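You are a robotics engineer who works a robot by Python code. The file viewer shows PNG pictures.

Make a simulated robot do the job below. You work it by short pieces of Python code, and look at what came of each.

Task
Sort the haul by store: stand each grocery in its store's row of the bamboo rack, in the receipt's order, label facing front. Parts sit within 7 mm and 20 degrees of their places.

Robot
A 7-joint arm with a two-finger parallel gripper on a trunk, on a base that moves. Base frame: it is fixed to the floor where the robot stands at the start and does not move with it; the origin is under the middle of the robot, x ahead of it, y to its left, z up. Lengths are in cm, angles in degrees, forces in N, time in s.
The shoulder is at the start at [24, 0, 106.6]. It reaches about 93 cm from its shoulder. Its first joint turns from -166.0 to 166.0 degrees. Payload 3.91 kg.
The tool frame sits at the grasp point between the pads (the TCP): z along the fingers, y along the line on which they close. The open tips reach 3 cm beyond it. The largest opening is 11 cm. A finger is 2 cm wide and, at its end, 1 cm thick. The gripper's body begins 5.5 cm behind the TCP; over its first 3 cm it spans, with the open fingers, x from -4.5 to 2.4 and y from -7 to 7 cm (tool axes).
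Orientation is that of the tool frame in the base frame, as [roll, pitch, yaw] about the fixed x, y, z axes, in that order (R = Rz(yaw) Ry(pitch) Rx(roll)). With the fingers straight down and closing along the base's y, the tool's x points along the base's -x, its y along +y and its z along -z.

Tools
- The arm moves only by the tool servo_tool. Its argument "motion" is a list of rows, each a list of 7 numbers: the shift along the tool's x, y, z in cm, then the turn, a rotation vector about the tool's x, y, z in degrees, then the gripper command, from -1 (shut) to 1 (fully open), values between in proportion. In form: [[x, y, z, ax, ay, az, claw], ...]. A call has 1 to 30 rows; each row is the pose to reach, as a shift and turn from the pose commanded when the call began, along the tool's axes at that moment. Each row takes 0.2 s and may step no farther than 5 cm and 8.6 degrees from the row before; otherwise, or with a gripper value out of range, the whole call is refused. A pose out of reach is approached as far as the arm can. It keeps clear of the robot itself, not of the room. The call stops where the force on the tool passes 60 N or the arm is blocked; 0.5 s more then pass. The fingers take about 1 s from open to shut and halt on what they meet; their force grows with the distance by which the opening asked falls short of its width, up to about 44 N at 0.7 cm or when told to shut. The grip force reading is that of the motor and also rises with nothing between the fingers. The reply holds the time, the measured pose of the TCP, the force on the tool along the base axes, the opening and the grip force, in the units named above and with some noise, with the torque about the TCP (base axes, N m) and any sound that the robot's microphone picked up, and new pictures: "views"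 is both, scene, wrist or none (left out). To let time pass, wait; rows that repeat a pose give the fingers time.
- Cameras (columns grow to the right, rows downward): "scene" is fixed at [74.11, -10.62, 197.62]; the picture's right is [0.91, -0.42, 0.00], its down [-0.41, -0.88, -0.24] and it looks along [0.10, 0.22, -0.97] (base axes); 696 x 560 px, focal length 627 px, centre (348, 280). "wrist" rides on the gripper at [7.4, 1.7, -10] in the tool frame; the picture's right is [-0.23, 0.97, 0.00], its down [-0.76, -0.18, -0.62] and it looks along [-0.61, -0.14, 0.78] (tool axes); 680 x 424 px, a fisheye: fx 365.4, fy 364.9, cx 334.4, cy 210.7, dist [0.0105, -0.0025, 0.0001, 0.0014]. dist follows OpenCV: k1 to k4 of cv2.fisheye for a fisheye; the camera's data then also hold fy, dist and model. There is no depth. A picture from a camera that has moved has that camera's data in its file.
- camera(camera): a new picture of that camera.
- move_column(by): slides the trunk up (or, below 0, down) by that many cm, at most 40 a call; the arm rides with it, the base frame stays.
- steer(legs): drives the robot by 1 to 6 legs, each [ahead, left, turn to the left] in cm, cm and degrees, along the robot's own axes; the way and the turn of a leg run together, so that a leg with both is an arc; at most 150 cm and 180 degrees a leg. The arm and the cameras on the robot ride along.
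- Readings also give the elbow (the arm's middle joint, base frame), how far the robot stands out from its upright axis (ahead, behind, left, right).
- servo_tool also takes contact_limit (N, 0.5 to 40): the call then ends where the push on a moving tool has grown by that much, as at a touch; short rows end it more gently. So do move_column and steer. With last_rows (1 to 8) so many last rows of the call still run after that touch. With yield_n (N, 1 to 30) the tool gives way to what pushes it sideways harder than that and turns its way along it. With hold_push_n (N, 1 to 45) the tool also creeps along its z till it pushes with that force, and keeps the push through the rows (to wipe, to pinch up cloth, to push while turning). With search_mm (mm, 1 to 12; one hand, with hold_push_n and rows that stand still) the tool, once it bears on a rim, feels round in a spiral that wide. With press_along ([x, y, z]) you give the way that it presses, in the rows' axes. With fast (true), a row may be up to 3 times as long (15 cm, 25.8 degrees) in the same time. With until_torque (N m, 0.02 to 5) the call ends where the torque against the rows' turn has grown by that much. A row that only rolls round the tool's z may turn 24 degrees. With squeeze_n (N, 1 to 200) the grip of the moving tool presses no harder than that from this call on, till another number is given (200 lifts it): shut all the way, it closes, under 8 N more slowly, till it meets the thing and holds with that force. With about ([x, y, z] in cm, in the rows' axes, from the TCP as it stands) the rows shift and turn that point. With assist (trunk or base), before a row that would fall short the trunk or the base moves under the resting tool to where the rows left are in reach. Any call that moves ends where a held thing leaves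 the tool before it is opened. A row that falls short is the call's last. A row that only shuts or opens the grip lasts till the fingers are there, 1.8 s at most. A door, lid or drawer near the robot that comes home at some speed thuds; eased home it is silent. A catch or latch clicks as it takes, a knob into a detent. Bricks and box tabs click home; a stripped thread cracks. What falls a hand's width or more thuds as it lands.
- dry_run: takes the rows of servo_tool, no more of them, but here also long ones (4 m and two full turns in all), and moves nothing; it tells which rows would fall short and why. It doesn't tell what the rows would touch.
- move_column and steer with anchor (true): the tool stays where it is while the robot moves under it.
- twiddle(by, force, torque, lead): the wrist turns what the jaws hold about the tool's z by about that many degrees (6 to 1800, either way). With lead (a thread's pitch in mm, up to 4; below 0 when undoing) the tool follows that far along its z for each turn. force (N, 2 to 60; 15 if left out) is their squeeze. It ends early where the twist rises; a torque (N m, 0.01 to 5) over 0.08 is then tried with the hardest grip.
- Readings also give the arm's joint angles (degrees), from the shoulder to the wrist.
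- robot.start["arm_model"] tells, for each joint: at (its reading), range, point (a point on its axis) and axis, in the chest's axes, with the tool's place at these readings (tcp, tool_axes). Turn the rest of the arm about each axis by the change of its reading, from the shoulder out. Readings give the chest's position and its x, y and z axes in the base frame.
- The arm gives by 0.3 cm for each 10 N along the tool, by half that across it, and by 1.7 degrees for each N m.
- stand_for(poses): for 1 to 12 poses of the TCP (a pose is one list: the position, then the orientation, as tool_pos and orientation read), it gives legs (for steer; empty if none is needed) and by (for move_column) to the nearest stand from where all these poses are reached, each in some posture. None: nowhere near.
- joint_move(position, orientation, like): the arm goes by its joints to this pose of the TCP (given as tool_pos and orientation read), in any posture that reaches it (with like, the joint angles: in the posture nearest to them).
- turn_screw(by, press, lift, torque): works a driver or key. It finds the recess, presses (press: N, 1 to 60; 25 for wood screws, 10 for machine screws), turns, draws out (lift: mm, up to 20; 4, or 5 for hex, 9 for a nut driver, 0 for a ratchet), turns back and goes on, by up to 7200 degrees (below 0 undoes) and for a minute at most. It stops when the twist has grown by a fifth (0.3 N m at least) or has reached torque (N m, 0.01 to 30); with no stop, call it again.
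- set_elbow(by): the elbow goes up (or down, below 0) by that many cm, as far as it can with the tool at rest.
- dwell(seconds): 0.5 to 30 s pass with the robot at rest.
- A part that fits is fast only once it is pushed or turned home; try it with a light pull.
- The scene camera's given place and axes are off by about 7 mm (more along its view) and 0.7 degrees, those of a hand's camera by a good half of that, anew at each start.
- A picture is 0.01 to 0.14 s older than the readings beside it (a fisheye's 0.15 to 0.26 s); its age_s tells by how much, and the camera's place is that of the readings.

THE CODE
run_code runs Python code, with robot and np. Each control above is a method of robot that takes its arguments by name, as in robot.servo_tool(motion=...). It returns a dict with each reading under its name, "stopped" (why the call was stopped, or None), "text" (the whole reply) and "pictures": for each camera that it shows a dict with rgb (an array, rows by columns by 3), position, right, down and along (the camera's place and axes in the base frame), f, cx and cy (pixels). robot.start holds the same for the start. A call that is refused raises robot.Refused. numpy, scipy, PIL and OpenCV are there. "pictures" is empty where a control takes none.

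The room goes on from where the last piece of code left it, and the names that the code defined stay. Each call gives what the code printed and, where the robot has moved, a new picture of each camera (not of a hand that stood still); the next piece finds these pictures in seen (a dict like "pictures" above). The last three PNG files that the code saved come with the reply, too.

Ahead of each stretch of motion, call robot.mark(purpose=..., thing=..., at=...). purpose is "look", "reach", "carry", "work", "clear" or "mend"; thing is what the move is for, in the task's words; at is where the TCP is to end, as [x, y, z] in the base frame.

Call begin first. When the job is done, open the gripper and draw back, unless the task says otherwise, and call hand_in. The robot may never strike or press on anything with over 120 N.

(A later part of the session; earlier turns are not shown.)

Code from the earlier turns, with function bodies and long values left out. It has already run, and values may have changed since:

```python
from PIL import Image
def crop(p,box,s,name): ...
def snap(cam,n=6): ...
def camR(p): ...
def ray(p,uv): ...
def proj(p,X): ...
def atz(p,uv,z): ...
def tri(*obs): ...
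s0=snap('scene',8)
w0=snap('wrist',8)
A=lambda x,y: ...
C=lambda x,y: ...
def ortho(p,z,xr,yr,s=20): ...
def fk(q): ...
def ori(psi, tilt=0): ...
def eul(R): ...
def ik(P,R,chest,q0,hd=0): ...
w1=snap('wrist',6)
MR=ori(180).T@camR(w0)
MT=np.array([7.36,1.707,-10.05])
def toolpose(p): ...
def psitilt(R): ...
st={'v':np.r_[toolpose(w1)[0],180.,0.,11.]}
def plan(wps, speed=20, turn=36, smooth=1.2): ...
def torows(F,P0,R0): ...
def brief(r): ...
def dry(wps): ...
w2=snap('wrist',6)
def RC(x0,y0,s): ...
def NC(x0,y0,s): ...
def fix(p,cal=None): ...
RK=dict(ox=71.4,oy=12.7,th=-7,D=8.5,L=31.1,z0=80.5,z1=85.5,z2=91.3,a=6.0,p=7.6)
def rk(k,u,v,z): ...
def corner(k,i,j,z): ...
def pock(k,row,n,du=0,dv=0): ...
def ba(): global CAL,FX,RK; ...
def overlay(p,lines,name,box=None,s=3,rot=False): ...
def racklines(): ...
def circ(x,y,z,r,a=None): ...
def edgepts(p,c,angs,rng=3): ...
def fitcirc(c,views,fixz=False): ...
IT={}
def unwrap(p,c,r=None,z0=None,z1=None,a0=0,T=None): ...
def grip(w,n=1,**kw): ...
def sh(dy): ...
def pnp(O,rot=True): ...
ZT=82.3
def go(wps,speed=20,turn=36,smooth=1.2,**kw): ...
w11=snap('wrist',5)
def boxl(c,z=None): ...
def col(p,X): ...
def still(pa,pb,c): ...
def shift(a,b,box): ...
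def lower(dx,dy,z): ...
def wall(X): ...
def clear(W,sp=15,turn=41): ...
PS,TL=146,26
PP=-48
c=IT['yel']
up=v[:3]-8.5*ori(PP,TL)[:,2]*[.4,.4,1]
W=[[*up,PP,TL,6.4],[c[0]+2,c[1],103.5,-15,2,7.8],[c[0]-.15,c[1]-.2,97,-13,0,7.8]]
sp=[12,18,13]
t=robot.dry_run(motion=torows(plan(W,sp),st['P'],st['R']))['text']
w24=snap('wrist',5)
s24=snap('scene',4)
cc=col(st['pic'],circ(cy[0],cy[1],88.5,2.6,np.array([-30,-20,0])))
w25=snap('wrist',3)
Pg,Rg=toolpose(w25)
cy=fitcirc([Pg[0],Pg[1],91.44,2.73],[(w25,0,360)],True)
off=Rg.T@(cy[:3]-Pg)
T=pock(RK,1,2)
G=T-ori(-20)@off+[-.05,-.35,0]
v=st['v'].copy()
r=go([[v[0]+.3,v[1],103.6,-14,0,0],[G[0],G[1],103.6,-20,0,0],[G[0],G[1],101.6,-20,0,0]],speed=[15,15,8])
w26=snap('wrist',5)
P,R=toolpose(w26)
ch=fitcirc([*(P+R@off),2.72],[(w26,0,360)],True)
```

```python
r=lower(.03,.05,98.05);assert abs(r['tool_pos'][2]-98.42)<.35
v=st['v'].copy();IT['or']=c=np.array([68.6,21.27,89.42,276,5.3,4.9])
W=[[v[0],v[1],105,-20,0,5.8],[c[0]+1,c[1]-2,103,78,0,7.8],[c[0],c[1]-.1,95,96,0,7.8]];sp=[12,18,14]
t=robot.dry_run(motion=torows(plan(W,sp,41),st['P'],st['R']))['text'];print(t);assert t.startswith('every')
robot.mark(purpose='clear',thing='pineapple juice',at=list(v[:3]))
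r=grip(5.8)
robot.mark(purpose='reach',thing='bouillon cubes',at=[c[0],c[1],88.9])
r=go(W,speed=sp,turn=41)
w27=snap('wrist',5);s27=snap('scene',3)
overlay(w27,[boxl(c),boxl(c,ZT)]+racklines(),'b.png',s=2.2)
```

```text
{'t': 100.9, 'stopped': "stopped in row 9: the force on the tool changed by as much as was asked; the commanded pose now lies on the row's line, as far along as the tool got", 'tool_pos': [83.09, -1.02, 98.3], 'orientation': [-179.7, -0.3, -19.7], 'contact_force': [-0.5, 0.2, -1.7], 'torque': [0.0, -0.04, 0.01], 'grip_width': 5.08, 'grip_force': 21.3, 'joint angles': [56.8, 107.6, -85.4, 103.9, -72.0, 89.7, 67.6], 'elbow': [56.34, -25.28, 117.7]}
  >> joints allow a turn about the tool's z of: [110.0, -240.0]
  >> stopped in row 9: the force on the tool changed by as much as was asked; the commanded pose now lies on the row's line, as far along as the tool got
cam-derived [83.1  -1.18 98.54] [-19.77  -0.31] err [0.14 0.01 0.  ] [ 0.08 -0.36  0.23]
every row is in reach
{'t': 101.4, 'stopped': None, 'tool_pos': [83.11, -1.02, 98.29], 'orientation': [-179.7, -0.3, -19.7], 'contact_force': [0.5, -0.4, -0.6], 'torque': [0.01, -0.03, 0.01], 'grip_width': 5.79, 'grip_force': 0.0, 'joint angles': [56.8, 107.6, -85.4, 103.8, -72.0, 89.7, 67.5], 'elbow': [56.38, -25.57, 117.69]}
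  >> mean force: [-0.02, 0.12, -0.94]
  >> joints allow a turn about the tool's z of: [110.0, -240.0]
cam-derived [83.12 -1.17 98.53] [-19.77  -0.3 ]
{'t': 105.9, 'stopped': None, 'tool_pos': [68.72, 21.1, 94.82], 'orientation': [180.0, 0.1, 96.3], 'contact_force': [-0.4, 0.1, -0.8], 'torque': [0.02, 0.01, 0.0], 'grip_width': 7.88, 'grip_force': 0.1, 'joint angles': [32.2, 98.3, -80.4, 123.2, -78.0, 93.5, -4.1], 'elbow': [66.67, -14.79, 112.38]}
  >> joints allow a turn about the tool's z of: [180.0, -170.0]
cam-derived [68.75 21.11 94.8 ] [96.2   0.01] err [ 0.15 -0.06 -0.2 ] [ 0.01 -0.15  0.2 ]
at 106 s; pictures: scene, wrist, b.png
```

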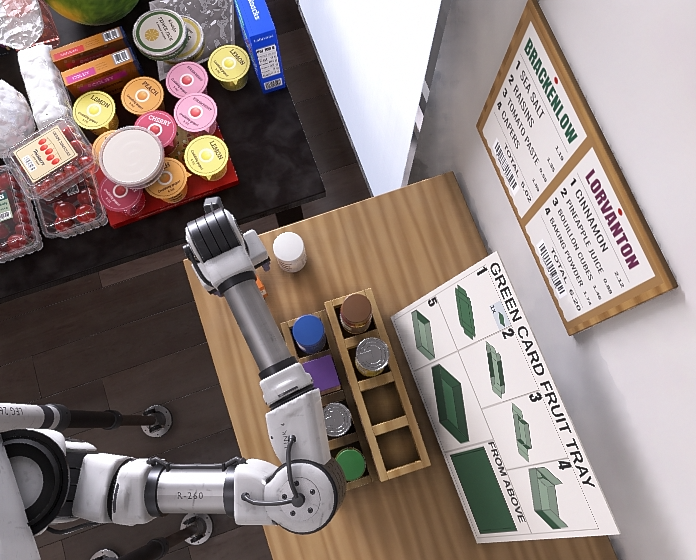

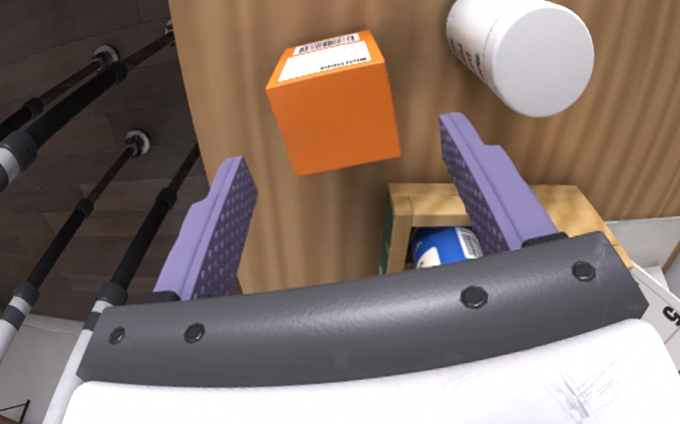

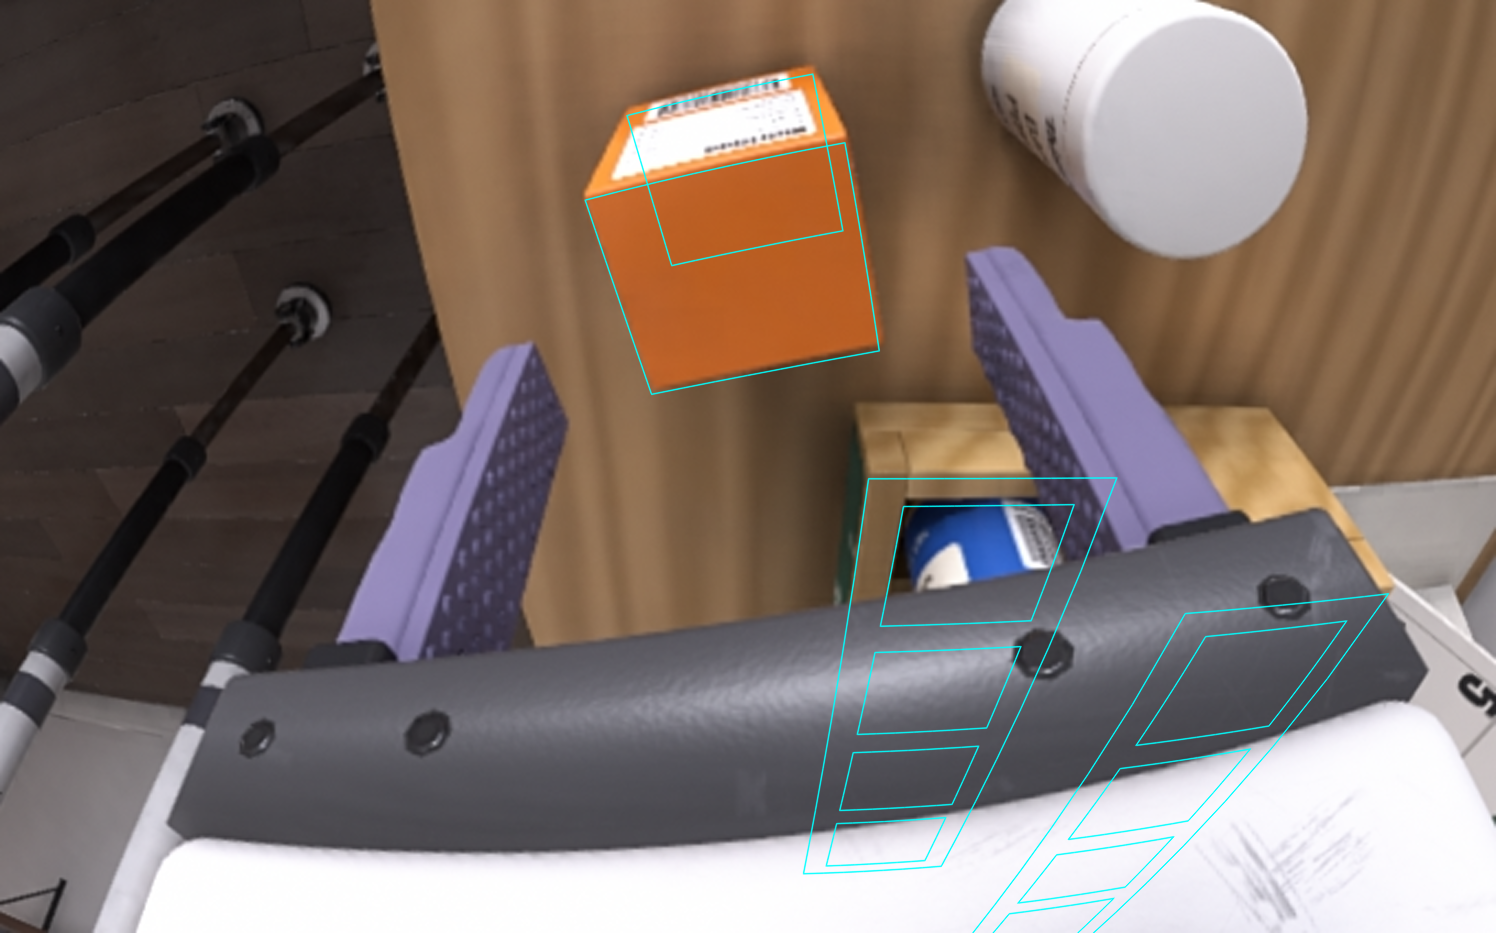

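```python
r=go([[68.5,21.42,88.95,96,0,7.4]],speed=10)
assert still(w27,st['pic'],IT['or'])
r=grip(0,squeeze_n=20);assert 5.1<r['grip_width']<5.7
w28=snap('wrist',3);Pg,Rg=toolpose(w28)
T=pock(RK,1,3);G=T+[0,-.38,0];print(T,G)
robot.mark(purpose='carry',thing='bouillon cubes',at=[G[0],G[1],96.4])
v=st['v'].copy()
W=[[v[0],v[1],94,96,0,0],[70,17.5,104,80,0,0],[74,4,107.3,30,0,0],[G[0],G[1],107.3,-7,0,0],[G[0],G[1],99.6,-7,0,0]];sp=[14,16,18,16,11]
t=robot.dry_run(motion=torows(plan(W,sp,41),st['P'],st['R']))['text'];print(t);assert t.startswith('every') and clear(W,sp)>2
r=go(W,speed=sp,turn=41)
w29=snap('wrist',5);P,R=toolpose(w29)
c=[P[0],P[1],P[2]+89.42-Pg[2],173,5.35,4.9]
overlay(w29,[boxl(c),boxl(c,P[2]-Pg[2]+ZT)]+racklines(),'b.png',(80,0,600,300),s=3)
```

```text
{'t': 107.5, 'stopped': None, 'tool_pos': [68.54, 21.46, 88.88], 'orientation': [180.0, 0.1, 96.2], 'contact_force': [-0.4, 0.5, 0.0], 'torque': [0.0, 0.01, -0.01], 'grip_width': 7.6, 'grip_force': 0.0, 'joint angles': [31.5, 94.6, -88.0, 124.7, -85.2, 89.1, -2.8], 'elbow': [67.09, -14.02, 109.7]}
  >> joints allow a turn about the tool's z of: [180.0, -170.0]
cam-derived [68.57 21.59 88.92] [96.04  0.1 ] err [ 0.07  0.17 -0.03] [-0.09 -0.1   0.04]
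colour change 0.006
{'t': 109.3, 'stopped': None, 'tool_pos': [68.55, 21.47, 88.87], 'orientation': [180.0, 0.1, 96.2], 'contact_force': [1.2, -0.2, -0.1], 'torque': [-0.01, 0.0, -0.02], 'grip_width': 5.38, 'grip_force': 17.4, 'joint angles': [31.4, 94.6, -88.0, 124.7, -85.2, 89.1, -2.8], 'elbow': [67.09, -14.02, 109.7]}
  >> mean force: [0.14, -0.08, -0.22]
  >> joints allow a turn about the tool's z of: [180.0, -170.0]
cam-derived [68.59 21.59 88.9 ] [96.03  0.09]
[81.88 -8.3  91.91] [81.88 -8.68 91.91]
every row is in reach
rows 22 wall,card (18.7, 9.6)
{'t': 114.0, 'stopped': None, 'tool_pos': [81.97, -8.63, 99.47], 'orientation': [179.7, -0.3, -6.6], 'contact_force': [-0.3, -0.5, -1.2], 'torque': [-0.01, -0.01, -0.02], 'grip_width': 5.38, 'grip_force': 17.4, 'joint angles': [65.4, 104.9, -81.8, 103.5, -74.0, 94.3, 46.6], 'elbow': [52.36, -28.8, 116.35]}
  >> joints allow a turn about the tool's z of: [130.0, -220.0]
cam-derived [81.95 -8.76 99.43] [-6.76 -0.24] err [ 0.06 -0.08 -0.17] [-0.34 -0.2   0.24]
at 114 s; pictures: scene, wrist, b.png
```

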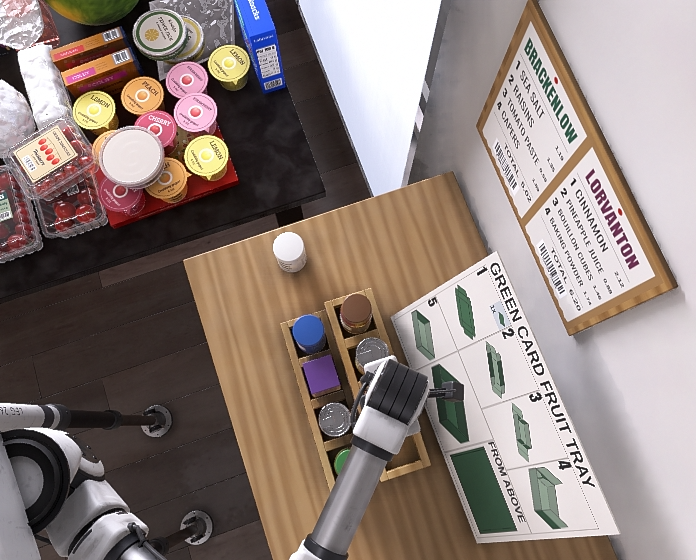

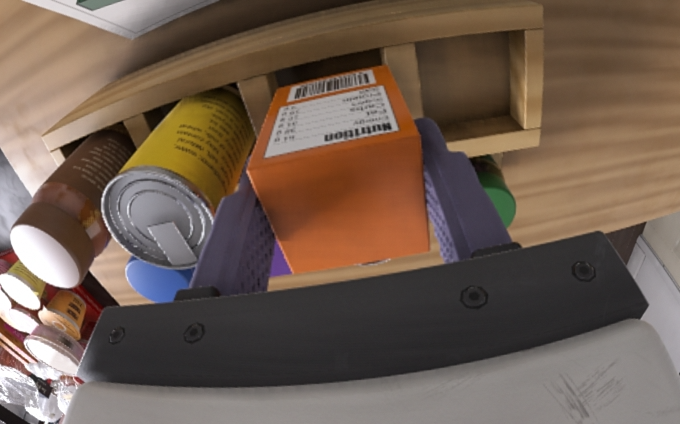

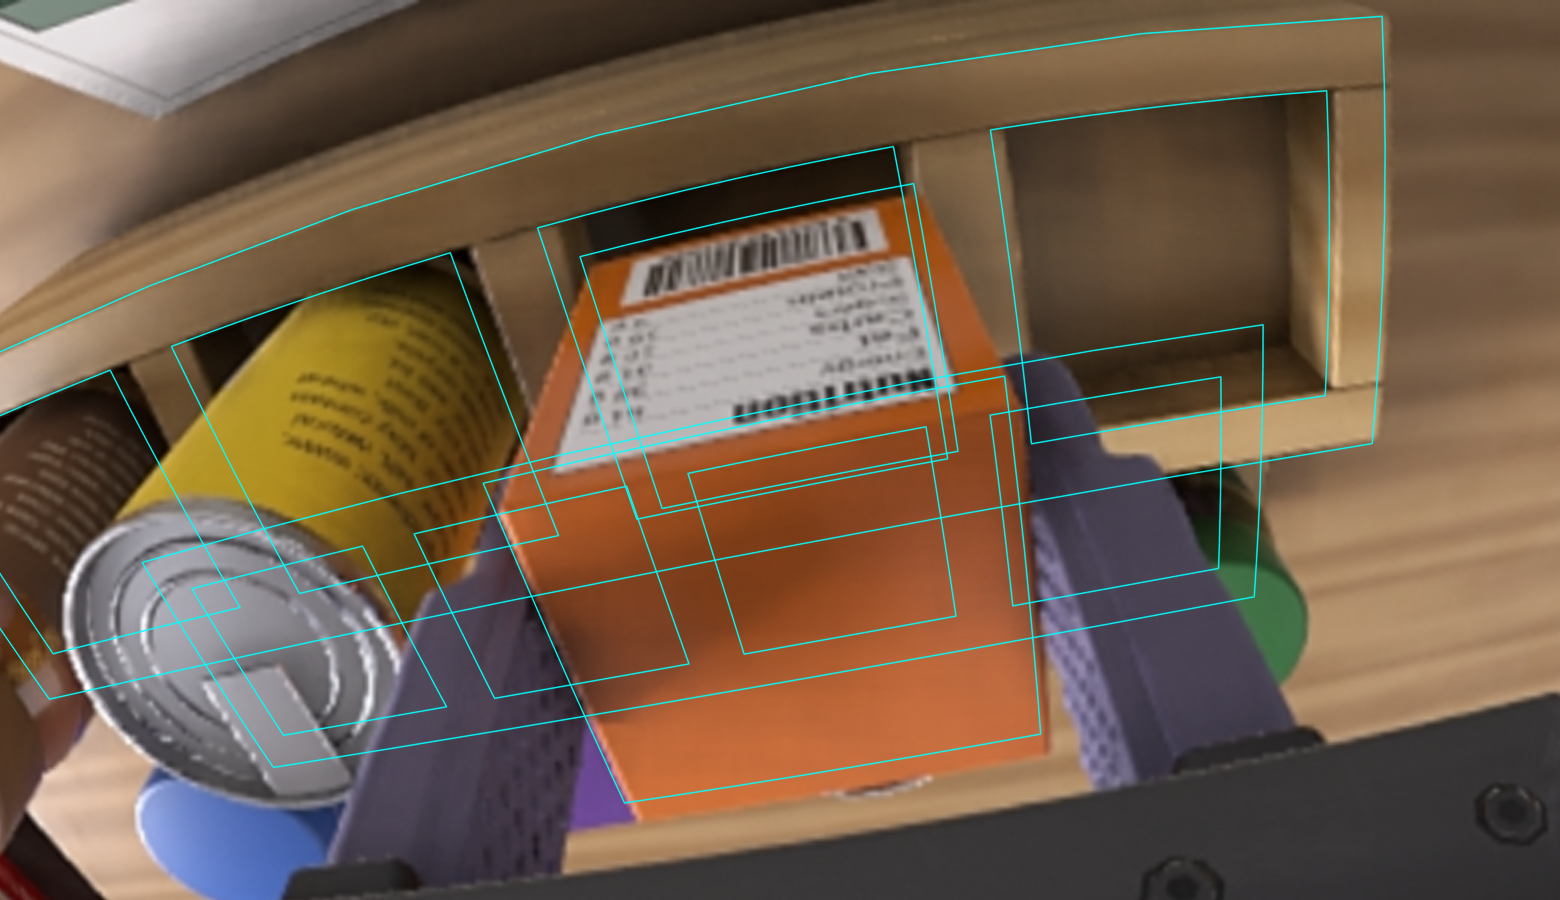

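```python
n=NC(80,0,3)
O29=[(w29,n(1391,17),corner,(2,1,2)),(w29,n(1380,441),corner,(1,1,2)),(w29,n(1333,90),pock,(1,4,1,1)),(w29,n(1332,389),pock,(1,4,-1,1)),(w29,n(1003,128),pock,(1,4,1,-1)),(w29,n(909,142),pock,(1,3,1,1)),(w29,n(556,222),pock,(1,3,1,-1)),(w29,n(468,245),pock,(1,2,1,1)),(w29,n(128,363),pock,(1,1,1,1))]
x=pnp(O29,False);q=fix(w29)
X=atz(q,np.array([n(501,511),n(1025,400),n(1050,752),n(639,820)]),c[2]);Bt=atz(q,np.array([n(590,266),n(923,193)]),P[2]-Pg[2]+ZT).mean(0)-2.45*ori(-7)[:,0]
print(X.mean(0),Bt,'pocket',T+x[:3]);d=(T+x[:3]-(Bt+X.mean(0))/2)[:2];print(d);assert np.abs(d).max()<.5
r=lower(d[0]-.08,d[1]-.08,96.1)
c=IT['white']
Image.fromarray(np.vstack([unwrap(p,c,2.65) for p in (w1,w24,w27,s0)])).save('a.png')
print(fitcirc(c,[(w27,-120,60)],True))
```

```text
rack shift [-0.08 -0.27 -0.23 -0.    0.   -0.  ] rms 0.43
[81.6  -8.82 99.95] [81.75 -8.85 92.83] pocket [81.8  -8.56 91.68]
[0.13 0.27]
{'t': 116.3, 'stopped': "stopped in row 9: the force on the tool changed by as much as was asked; the commanded pose now lies on the row's line, as far along as the tool got", 'tool_pos': [81.87, -8.35, 96.62], 'orientation': [179.7, -0.4, -6.6], 'contact_force': [0.2, -0.8, 0.3], 'torque': [0.04, 0.02, 0.0], 'grip_width': 5.38, 'grip_force': 17.1, 'joint angles': [65.4, 103.0, -84.5, 105.3, -76.4, 91.8, 47.6], 'elbow': [52.45, -29.15, 114.93]}
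  >> joints allow a turn about the tool's z of: [130.0, -220.0]
  >> stopped in row 9: the force on the tool changed by as much as was asked; the commanded pose now lies on the row's line, as far along as the tool got
cam-derived [81.94 -8.38 96.45] [-6.82 -0.29] err [0.  0.1 0. ] [-0.34 -0.25  0.18]
[78.51 24.04 89.97  2.76] med res 0.11
[78.51 24.04 89.97  2.76]
at 116 s; pictures: scene, wrist, a.png
```

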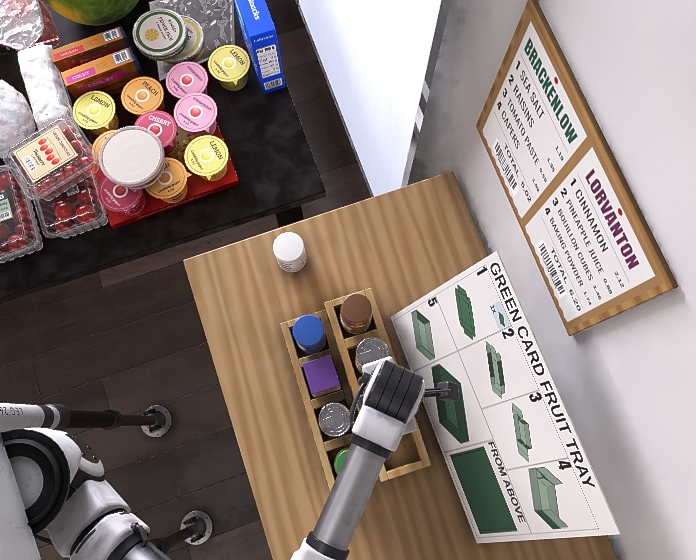

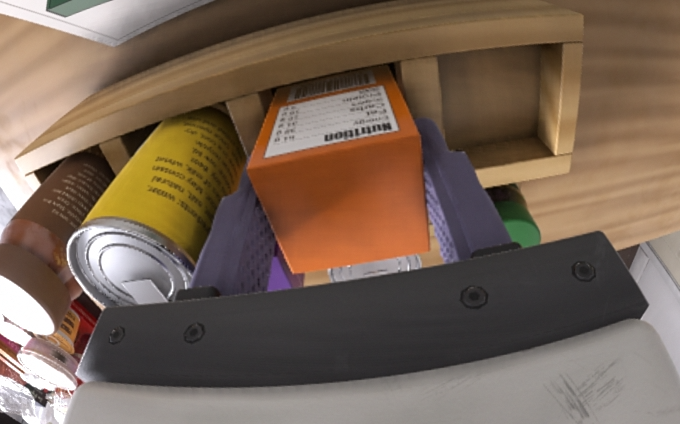

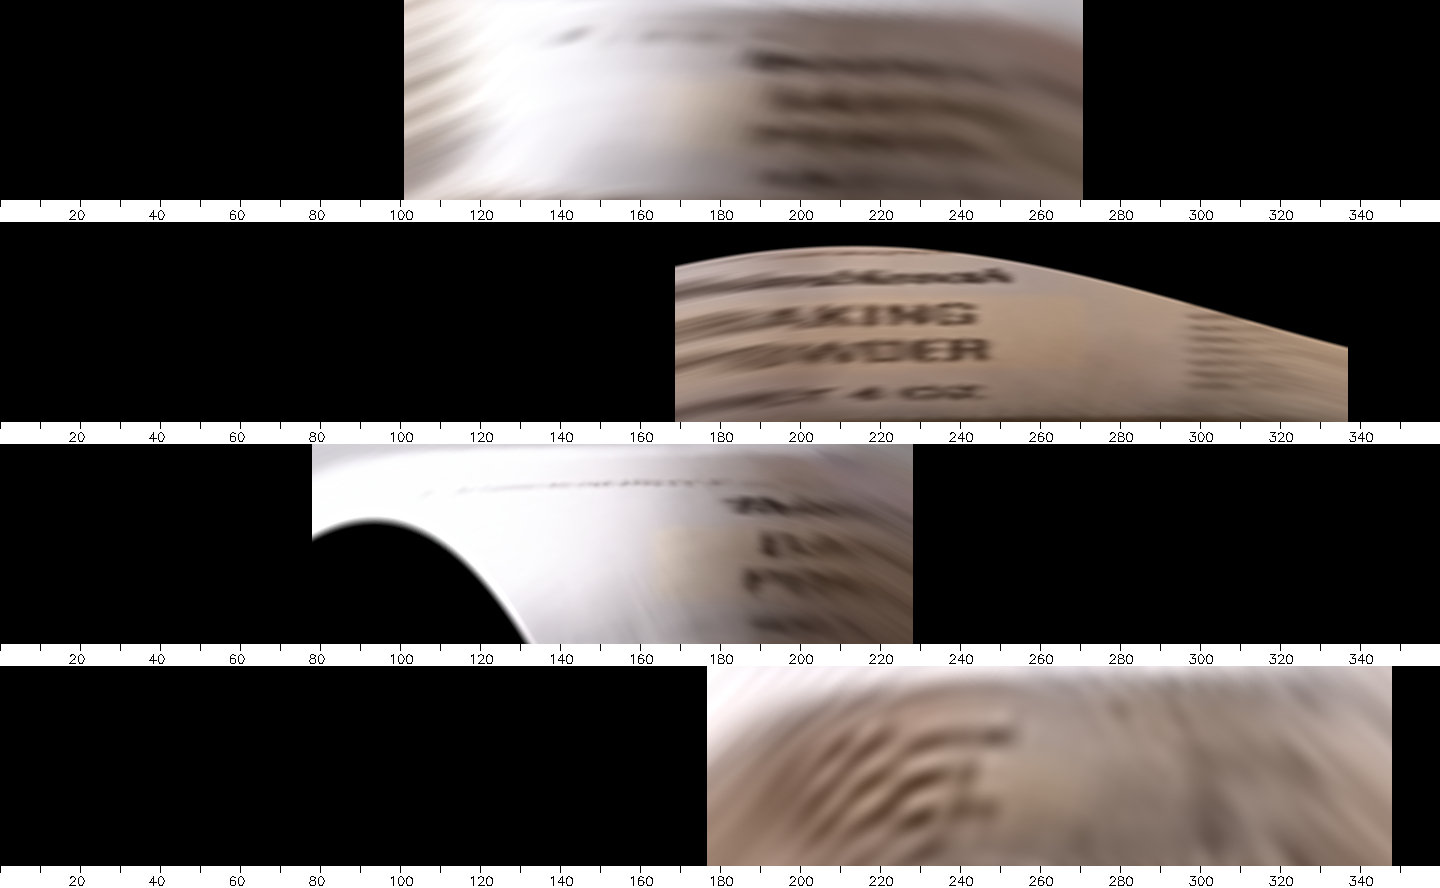

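```python
v=st['v'].copy();c=IT['white']
W=[[v[0],v[1],105.3,-7,0,6.0],[c[0],c[1]-6,105,30,0,8],[c[0]-.15,c[1]-.15,95.6,37,0,8]];sp=[12,20,14]
t=robot.dry_run(motion=torows(plan(W,sp,41),st['P'],st['R']))['text'];print(t);assert t.startswith('every')
robot.mark(purpose='clear',thing='bouillon cubes',at=list(v[:3]))
r=grip(6.0)
robot.mark(purpose='reach',thing='baking powder',at=[c[0],c[1],89.3])
r=go(W,speed=sp,turn=41)
w30=snap('wrist',5);s30=snap('scene',3)
cw=fitcirc(c,[(w30,0,360)],True)
overlay(w30,[circ(*cw),circ(*cw[:2],ZT,2.65)]+racklines(),'b.png',s=2.2)
```

```text
every row is in reach
{'t': 117.1, 'stopped': None, 'tool_pos': [81.84, -8.4, 96.49], 'orientation': [-179.9, -0.4, -6.6], 'contact_force': [-0.1, 0.5, -0.7], 'torque': [0.0, 0.01, 0.04], 'grip_width': 5.98, 'grip_force': 0.0, 'joint angles': [65.7, 102.8, -84.3, 105.6, -76.3, 91.5, 47.5], 'elbow': [52.36, -29.25, 114.74]}
  >> mean force: [0.1, -0.15, 0.43]
  >> joints allow a turn about the tool's z of: [130.0, -220.0]
cam-derived [81.92 -8.38 96.45] [-6.67 -0.44]
{'t': 120.8, 'stopped': None, 'tool_pos': [78.35, 23.77, 95.88], 'orientation': [180.0, 0.1, 37.0], 'contact_force': [0.2, 0.2, 0.1], 'torque': [0.03, 0.02, 0.02], 'grip_width': 8.08, 'grip_force': 0.0, 'joint angles': [25.6, 104.7, -87.3, 103.1, -75.1, 89.3, 40.9], 'elbow': [67.6, -10.46, 115.8]}
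  >> joints allow a turn about the tool's z of: [140.0, -210.0]
cam-derived [78.38 23.7  95.87] [36.9   0.07] err [ 0.01 -0.04  0.27] [-0.09  0.02 -0.1 ]
[78.41 23.84 89.97  2.75] med res 0.4
at 121 s; pictures: scene, wrist, b.png
```

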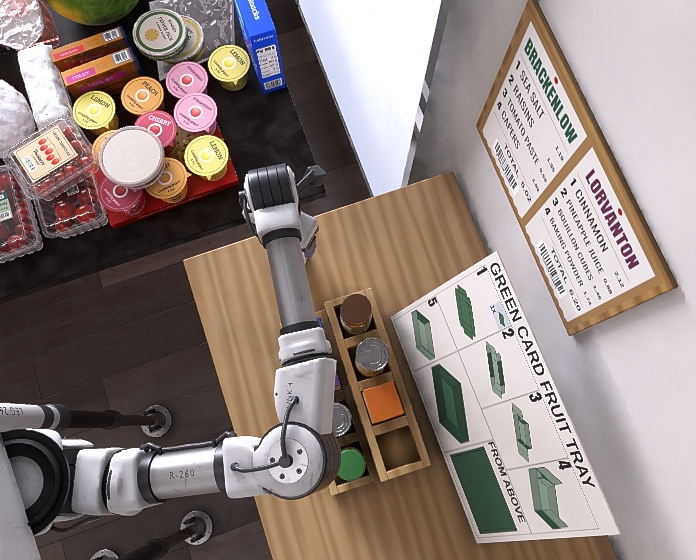

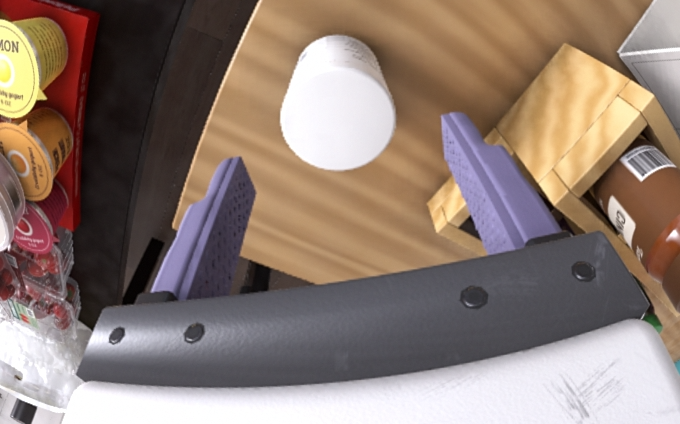

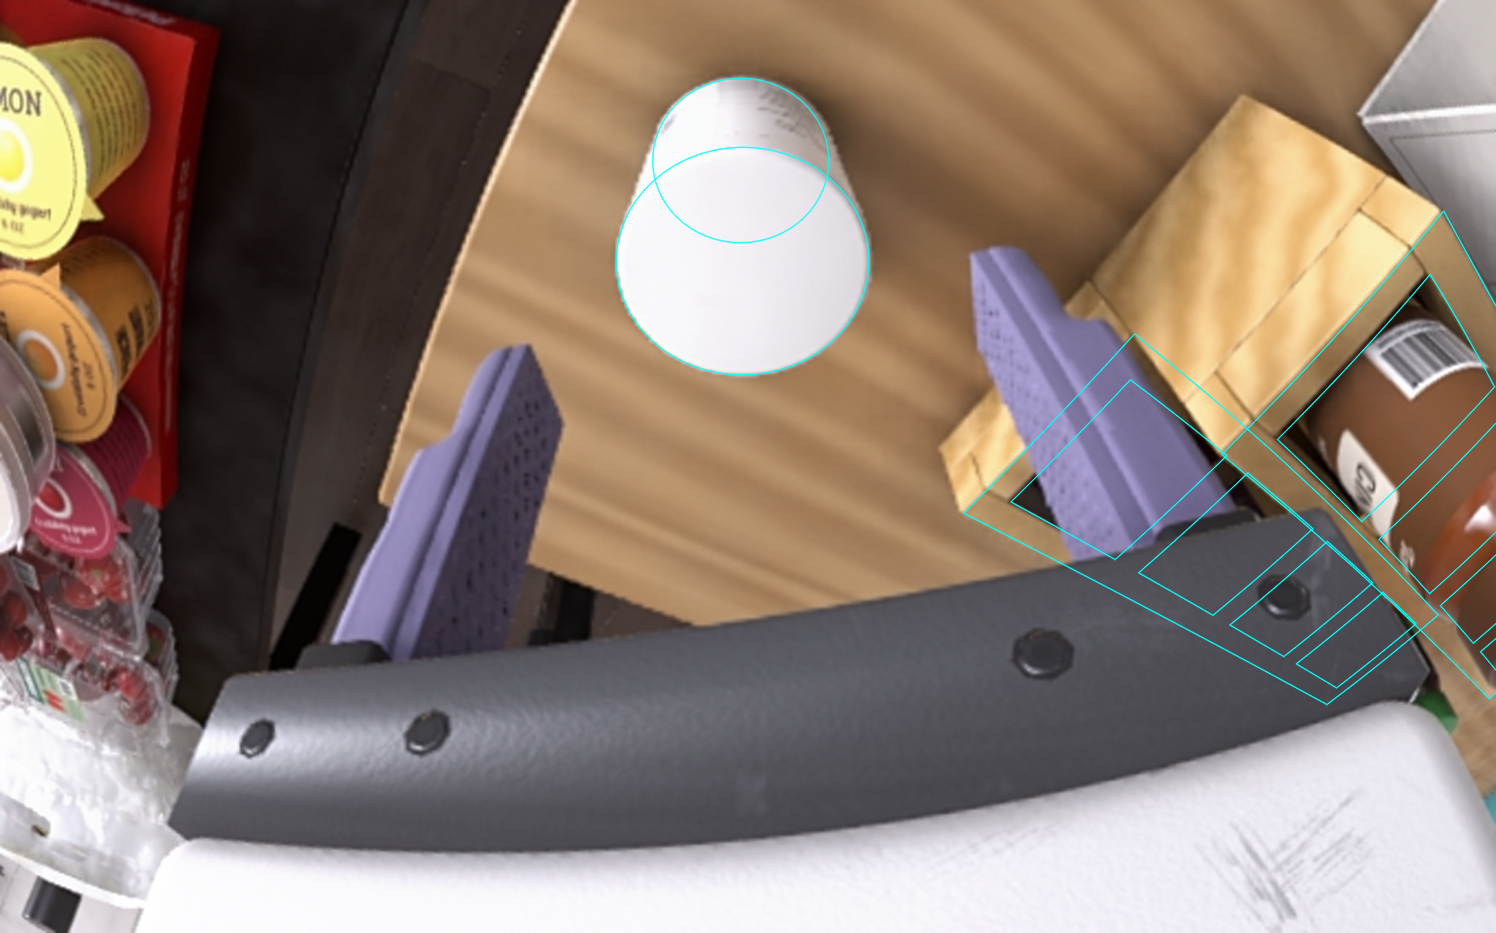

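```python
r=go([[78.38,23.83,89.1,37,0,7.6]],speed=10)
assert still(w30,st['pic'],cw)
r=grip(0,squeeze_n=25);assert 5.0<r['grip_width']<5.8
w31=snap('wrist',3);Pg,Rg=toolpose(w31);cw=fitcirc(cw,[(w31,100,340)],True);off=Rg.T@(cw[:3]-Pg);print('off',off);assert np.abs(off[:2]).max()<.45
T=pock(RK,1,4);G=T-ori(-7)@off+[-.05,-.33,0];print(T,G)
robot.mark(purpose='carry',thing='baking powder',at=[G[0],G[1],96.8])
v=st['v'].copy()
W=[[v[0],v[1],94,37,0,0],[78,19.5,105,30,0,0],[77.5,12,108.3,20,0,0],[G[0],G[1],106.5,-7,0,0],[G[0],G[1],Pg[2]+10.7,-7,0,0]];sp=[14,18,18,18,11]
t=robot.dry_run(motion=torows(plan(W,sp,41),st['P'],st['R']))['text'];print(t);assert t.startswith('every') and clear(W,sp)>2
r=go(W,speed=sp,turn=41)
w32=snap('wrist',5);P,R=toolpose(w32)
ch=np.r_[P+R@off,2.76];print(ch)
overlay(w32,[circ(*ch),circ(*ch[:2],P[2]-Pg[2]+ZT,2.65)]+racklines(),'b.png',(60,0,600,300),s=2.8)
```

```text
{'t': 122.5, 'stopped': None, 'tool_pos': [78.37, 23.95, 89.27], 'orientation': [180.0, 0.0, 37.0], 'contact_force': [-0.5, -0.1, 0.0], 'torque': [0.03, -0.04, 0.04], 'grip_width': 7.78, 'grip_force': 0.0, 'joint angles': [24.9, 100.3, -93.3, 104.7, -80.8, 84.3, 42.1], 'elbow': [68.55, -10.93, 112.7]}
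  >> joints allow a turn about the tool's z of: [130.0, -210.0]
cam-derived [78.48 23.97 89.3 ] [36.96  0.02] err [0.1  0.14 0.2 ] [-0.02  0.01 -0.04]
colour change 0.007
{'t': 124.1, 'stopped': None, 'tool_pos': [78.37, 23.96, 89.26], 'orientation': [180.0, 0.0, 37.0], 'contact_force': [1.2, 0.2, 0.5], 'torque': [-0.02, 0.05, 0.04], 'grip_width': 5.52, 'grip_force': 21.8, 'joint angles': [25.0, 100.3, -93.3, 104.7, -80.8, 84.2, 42.1], 'elbow': [68.26, -10.59, 112.92]}
  >> mean force: [0.29, -0.09, 0.15]
  >> joints allow a turn about the tool's z of: [130.0, -210.0]
cam-derived [78.49 23.97 89.29] [36.95  0.01]
[78.31 23.79 89.97  2.76] med res 0.48
off [-0.26  0.03 -0.68]
[ 80.96 -15.81  91.91] [ 81.17 -16.14  91.23]
every row is in reach
rows 21 wall,card (18.7, 9.8)
{'t': 128.8, 'stopped': None, 'tool_pos': [81.29, -16.07, 99.91], 'orientation': [-179.8, -0.3, -6.7], 'contact_force': [-0.1, -0.3, -0.8], 'torque': [-0.02, 0.03, 0.03], 'grip_width': 5.52, 'grip_force': 21.1, 'joint angles': [72.1, 102.7, -80.1, 100.2, -75.7, 97.1, 37.0], 'elbow': [48.73, -30.84, 115.09]}
  >> joints allow a turn about the tool's z of: [140.0, -210.0]
cam-derived [ 81.27 -16.08 100.05] [-6.77 -0.19] err [0.1  0.06 0.05] [ 0.05 -0.2   0.23]
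[ 81.01 -16.08 100.73   2.76]
at 129 s; pictures: scene, wrist, b.png
```

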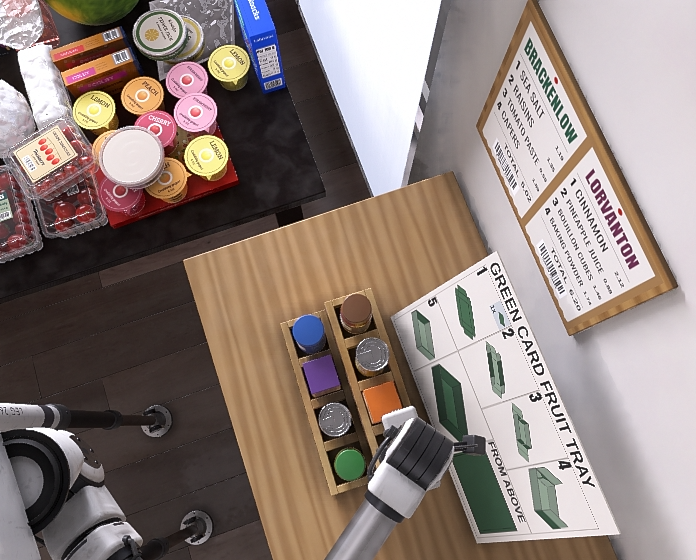

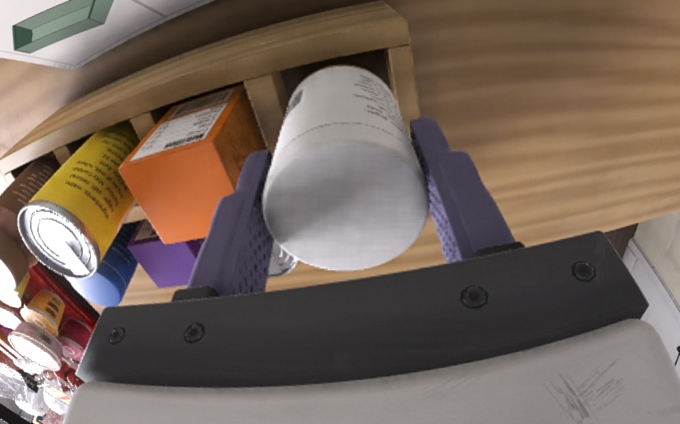

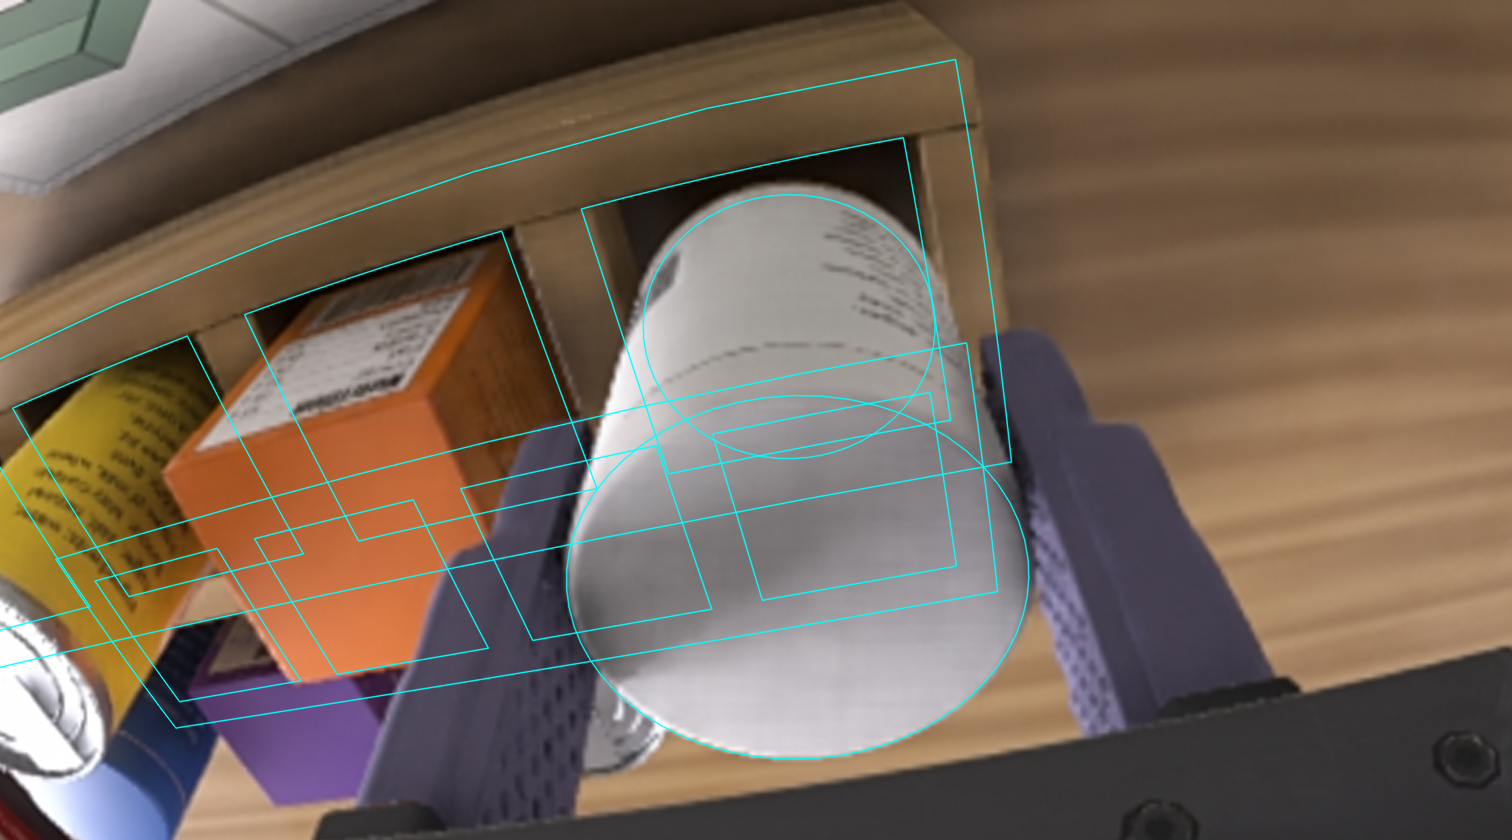

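```python
r=lower(-.2,-.06,96.45)
v=st['v'].copy()
W=[[v[0],v[1],104,-7,0,6.15],[70,-12,106,35,4,9],[62,-4,106,120,14,11]];sp=[12,16,16]
print(robot.dry_run(motion=torows(plan(W,sp,41),st['P'],st['R']))['text'])
ch_=np.array(r['chest position'])
for e in ([62,-4,106,120,14],[63,2,106,115,12],[64,4,108,110,15],[62,3,104,110,10]):
    R=ori(*e[3:]);p=dict(w32);p['position']=e[:3]+R@MT;p['right'],p['down'],p['along']=(R@MR).T
    print(e,*ik(e[:3],R,ch_,np.array([70,105,-75,140,-70,90,-50])));print(proj(p,np.array([pock(RK,a,b,-.9)+[0,0,2] for a in (0,1) for b in (1,2,3,4)])).round().tolist())
```

```text
{'t': 131.3, 'stopped': "stopped in row 9: the force on the tool changed by as much as was asked; the commanded pose now lies on the row's line, as far along as the tool got", 'tool_pos': [81.06, -16.16, 96.86], 'orientation': [-179.8, -0.3, -6.7], 'contact_force': [0.4, -1.5, 0.0], 'torque': [-0.01, -0.01, 0.02], 'grip_width': 5.52, 'grip_force': 21.6, 'joint angles': [72.8, 100.6, -82.6, 102.3, -78.1, 94.7, 37.5], 'elbow': [48.62, -31.33, 113.7]}
  >> joints allow a turn about the tool's z of: [140.0, -210.0]
  >> stopped in row 9: the force on the tool changed by as much as was asked; the commanded pose now lies on the row's line, as far along as the tool got
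cam-derived [ 81.14 -16.18  96.93] [-6.73 -0.14] err [0.17 0.02 0.  ] [ 0.06 -0.14  0.27]
every row is in reach
[62, -4, 106, 120, 14] [ 82.4  111.4  -56.25 139.57 -62.5  101.19 -56.56] 0.004380308651617701
[[518.0, -83.0], [464.0, -5.0], [413.0, 70.0], [371.0, 133.0], [635.0, 11.0], [573.0, 83.0], [511.0, 149.0], [457.0, 203.0]]
[63, 2, 106, 115, 12] [ 68.31 112.04 -58.89 136.45 -60.44 102.51 -40.6 ] 0.00335166651479606
[[471.0, -26.0], [426.0, 55.0], [388.0, 124.0], [357.0, 180.0], [591.0, 55.0], [534.0, 130.0], [482.0, 191.0], [439.0, 239.0]]
[64, 4, 108, 110, 15] [ 61.85 114.89 -59.29 132.18 -59.48 106.18 -32.9 ] 0.004037417206300309
[[439.0, -36.0], [406.0, 44.0], [377.0, 111.0], [355.0, 164.0], [561.0, 32.0], [513.0, 107.0], [470.0, 168.0], [435.0, 215.0]]
[62, 3, 104, 110, 10] [ 66.94 110.37 -60.87 138.79 -60.41 100.67 -32.69] 0.0039127160497363575
[[487.0, -8.0], [447.0, 79.0], [412.0, 151.0], [383.0, 207.0], [615.0, 70.0], [560.0, 150.0], [510.0, 214.0], [468.0, 263.0]]
at 131 s; pictures: scene, wrist
```

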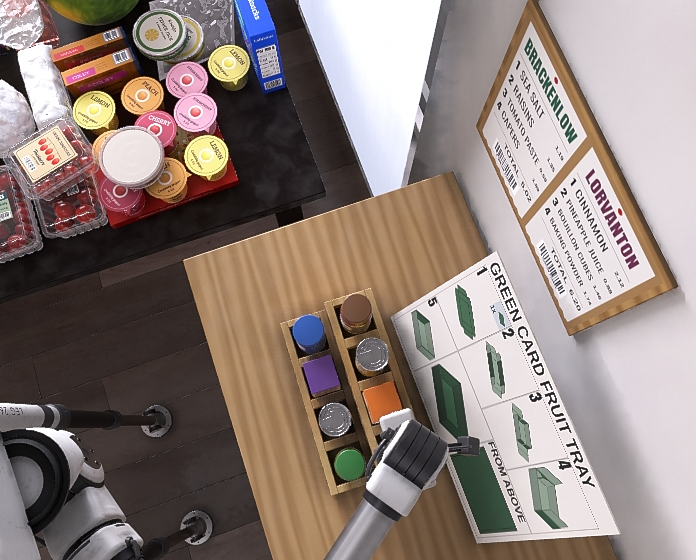

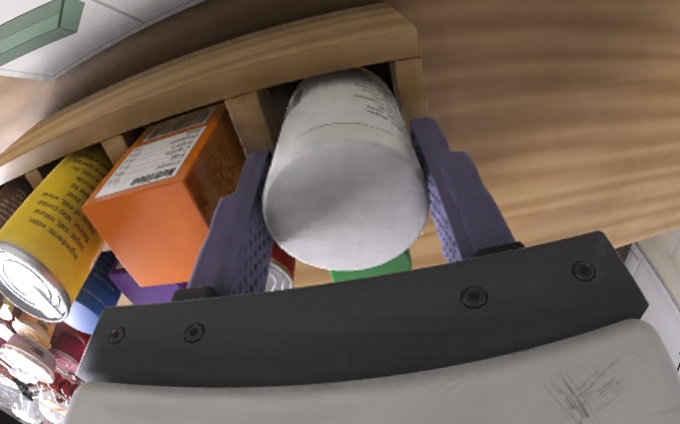

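```python
W=[[v[0],v[1],104,-7,0,6.15],[72,-12,106.5,35,3,9],[63,-3,106,150,12,11]];sp=[12,16,16]
t=robot.dry_run(motion=torows(plan(W,sp,41),st['P'],st['R']))['text'];print(t);assert t.startswith('every')
robot.mark(purpose='clear',thing='baking powder',at=[63,-3,106])
r=grip(6.15)
r=go(W,speed=sp,turn=41)
wf=snap('wrist',8);sf=snap('scene',8)
print('rack px shift',shift(s0,sf,(325,478,345,498)),shift(s0,sf,(415,450,435,472)),'card',shift(s0,sf,(440,300,520,420)))
fin={}
for k,(row,nn,z,rad) in {'salt':(0,1,94.25,2.58),'tomato':(0,3,92.4,2.72),'capers':(0,4,92.75,2.35),'cinnamon':(1,1,99.7,2.35),'juice':(1,2,99.05,2.72),'baking':(1,4,97.55,2.76)}.items():
    T=pock(RK,row,nn);fin[k]=c=fitcirc([T[0],T[1],z,rad],[(sf,0,360)],True);print(k,'off cm',c[:2]-T[:2])
Image.fromarray(np.vstack([unwrap(wf,c,2.62,83.9 if c[2]<96 else 89.9)[:,300:1100] for c in fin.values()])).save('a.png')
overlay(sf,racklines()+[boxl([*pock(RK,0,2)[:2],92.45,173,5.35,4.93]),boxl([*pock(RK,1,3)[:2],97,173,5.35,4.9])],'b.png',(265,275,445,505),5)
crop(np.rot90(wf['rgb'],2),(40,130,560,424),3,'c.png')
```

```text
every row is in reach
{'t': 132.0, 'stopped': None, 'tool_pos': [81.06, -16.16, 96.86], 'orientation': [-179.8, -0.2, -6.7], 'contact_force': [-0.6, -0.2, -0.9], 'torque': [-0.03, 0.01, -0.02], 'grip_width': 6.12, 'grip_force': 0.0, 'joint angles': [72.8, 100.6, -82.6, 102.3, -78.1, 94.7, 37.5], 'elbow': [48.62, -31.33, 113.7]}
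  >> mean force: [0.27, -0.04, 0.34]
  >> joints allow a turn about the tool's z of: [140.0, -210.0]
cam-derived [ 81.13 -16.17  96.94] [-6.73 -0.13]
{'t': 137.5, 'stopped': None, 'tool_pos': [63.15, -2.92, 105.98], 'orientation': [179.6, 11.9, 149.9], 'contact_force': [0.7, -0.2, -0.2], 'torque': [-0.02, 0.0, 0.0], 'grip_width': 10.98, 'grip_force': 0.1, 'joint angles': [82.1, 107.0, -55.0, 139.7, -64.2, 98.4, -85.9], 'elbow': [42.18, -32.0, 118.77]}
  >> joints allow a turn about the tool's z of: [30.0, -90.0]
cam-derived [ 63.02  -2.93 106.06] [149.77  11.9 ] err [0.02 0.07 0.06] [ 0.28 -0.05 -0.23]
rack px shift [-0.33  0.11] [3.39 3.27] card [ 0.04 -0.01]
[75.44  7.67 94.25  2.59] med res 0.46
salt off cm [ 0.15 -0.1 ]
[73.47 -7.41 92.4   2.75] med res 0.23
tomato off cm [ 0.02 -0.15]
[ 72.71 -15.    92.75   2.51] med res 0.44
capers off cm [ 0.19 -0.23]
[83.68  6.39 99.7   2.61] med res 0.61
cinnamon off cm [-0.05 -0.34]
[83.07 -0.94 99.05  2.68] med res 0.19
juice off cm [ 0.26 -0.16]
[ 80.85 -16.02  97.55   2.85] med res 0.2
baking off cm [-0.11 -0.21]
at 137 s; pictures: scene, wrist, a.png, b.png, c.png
```

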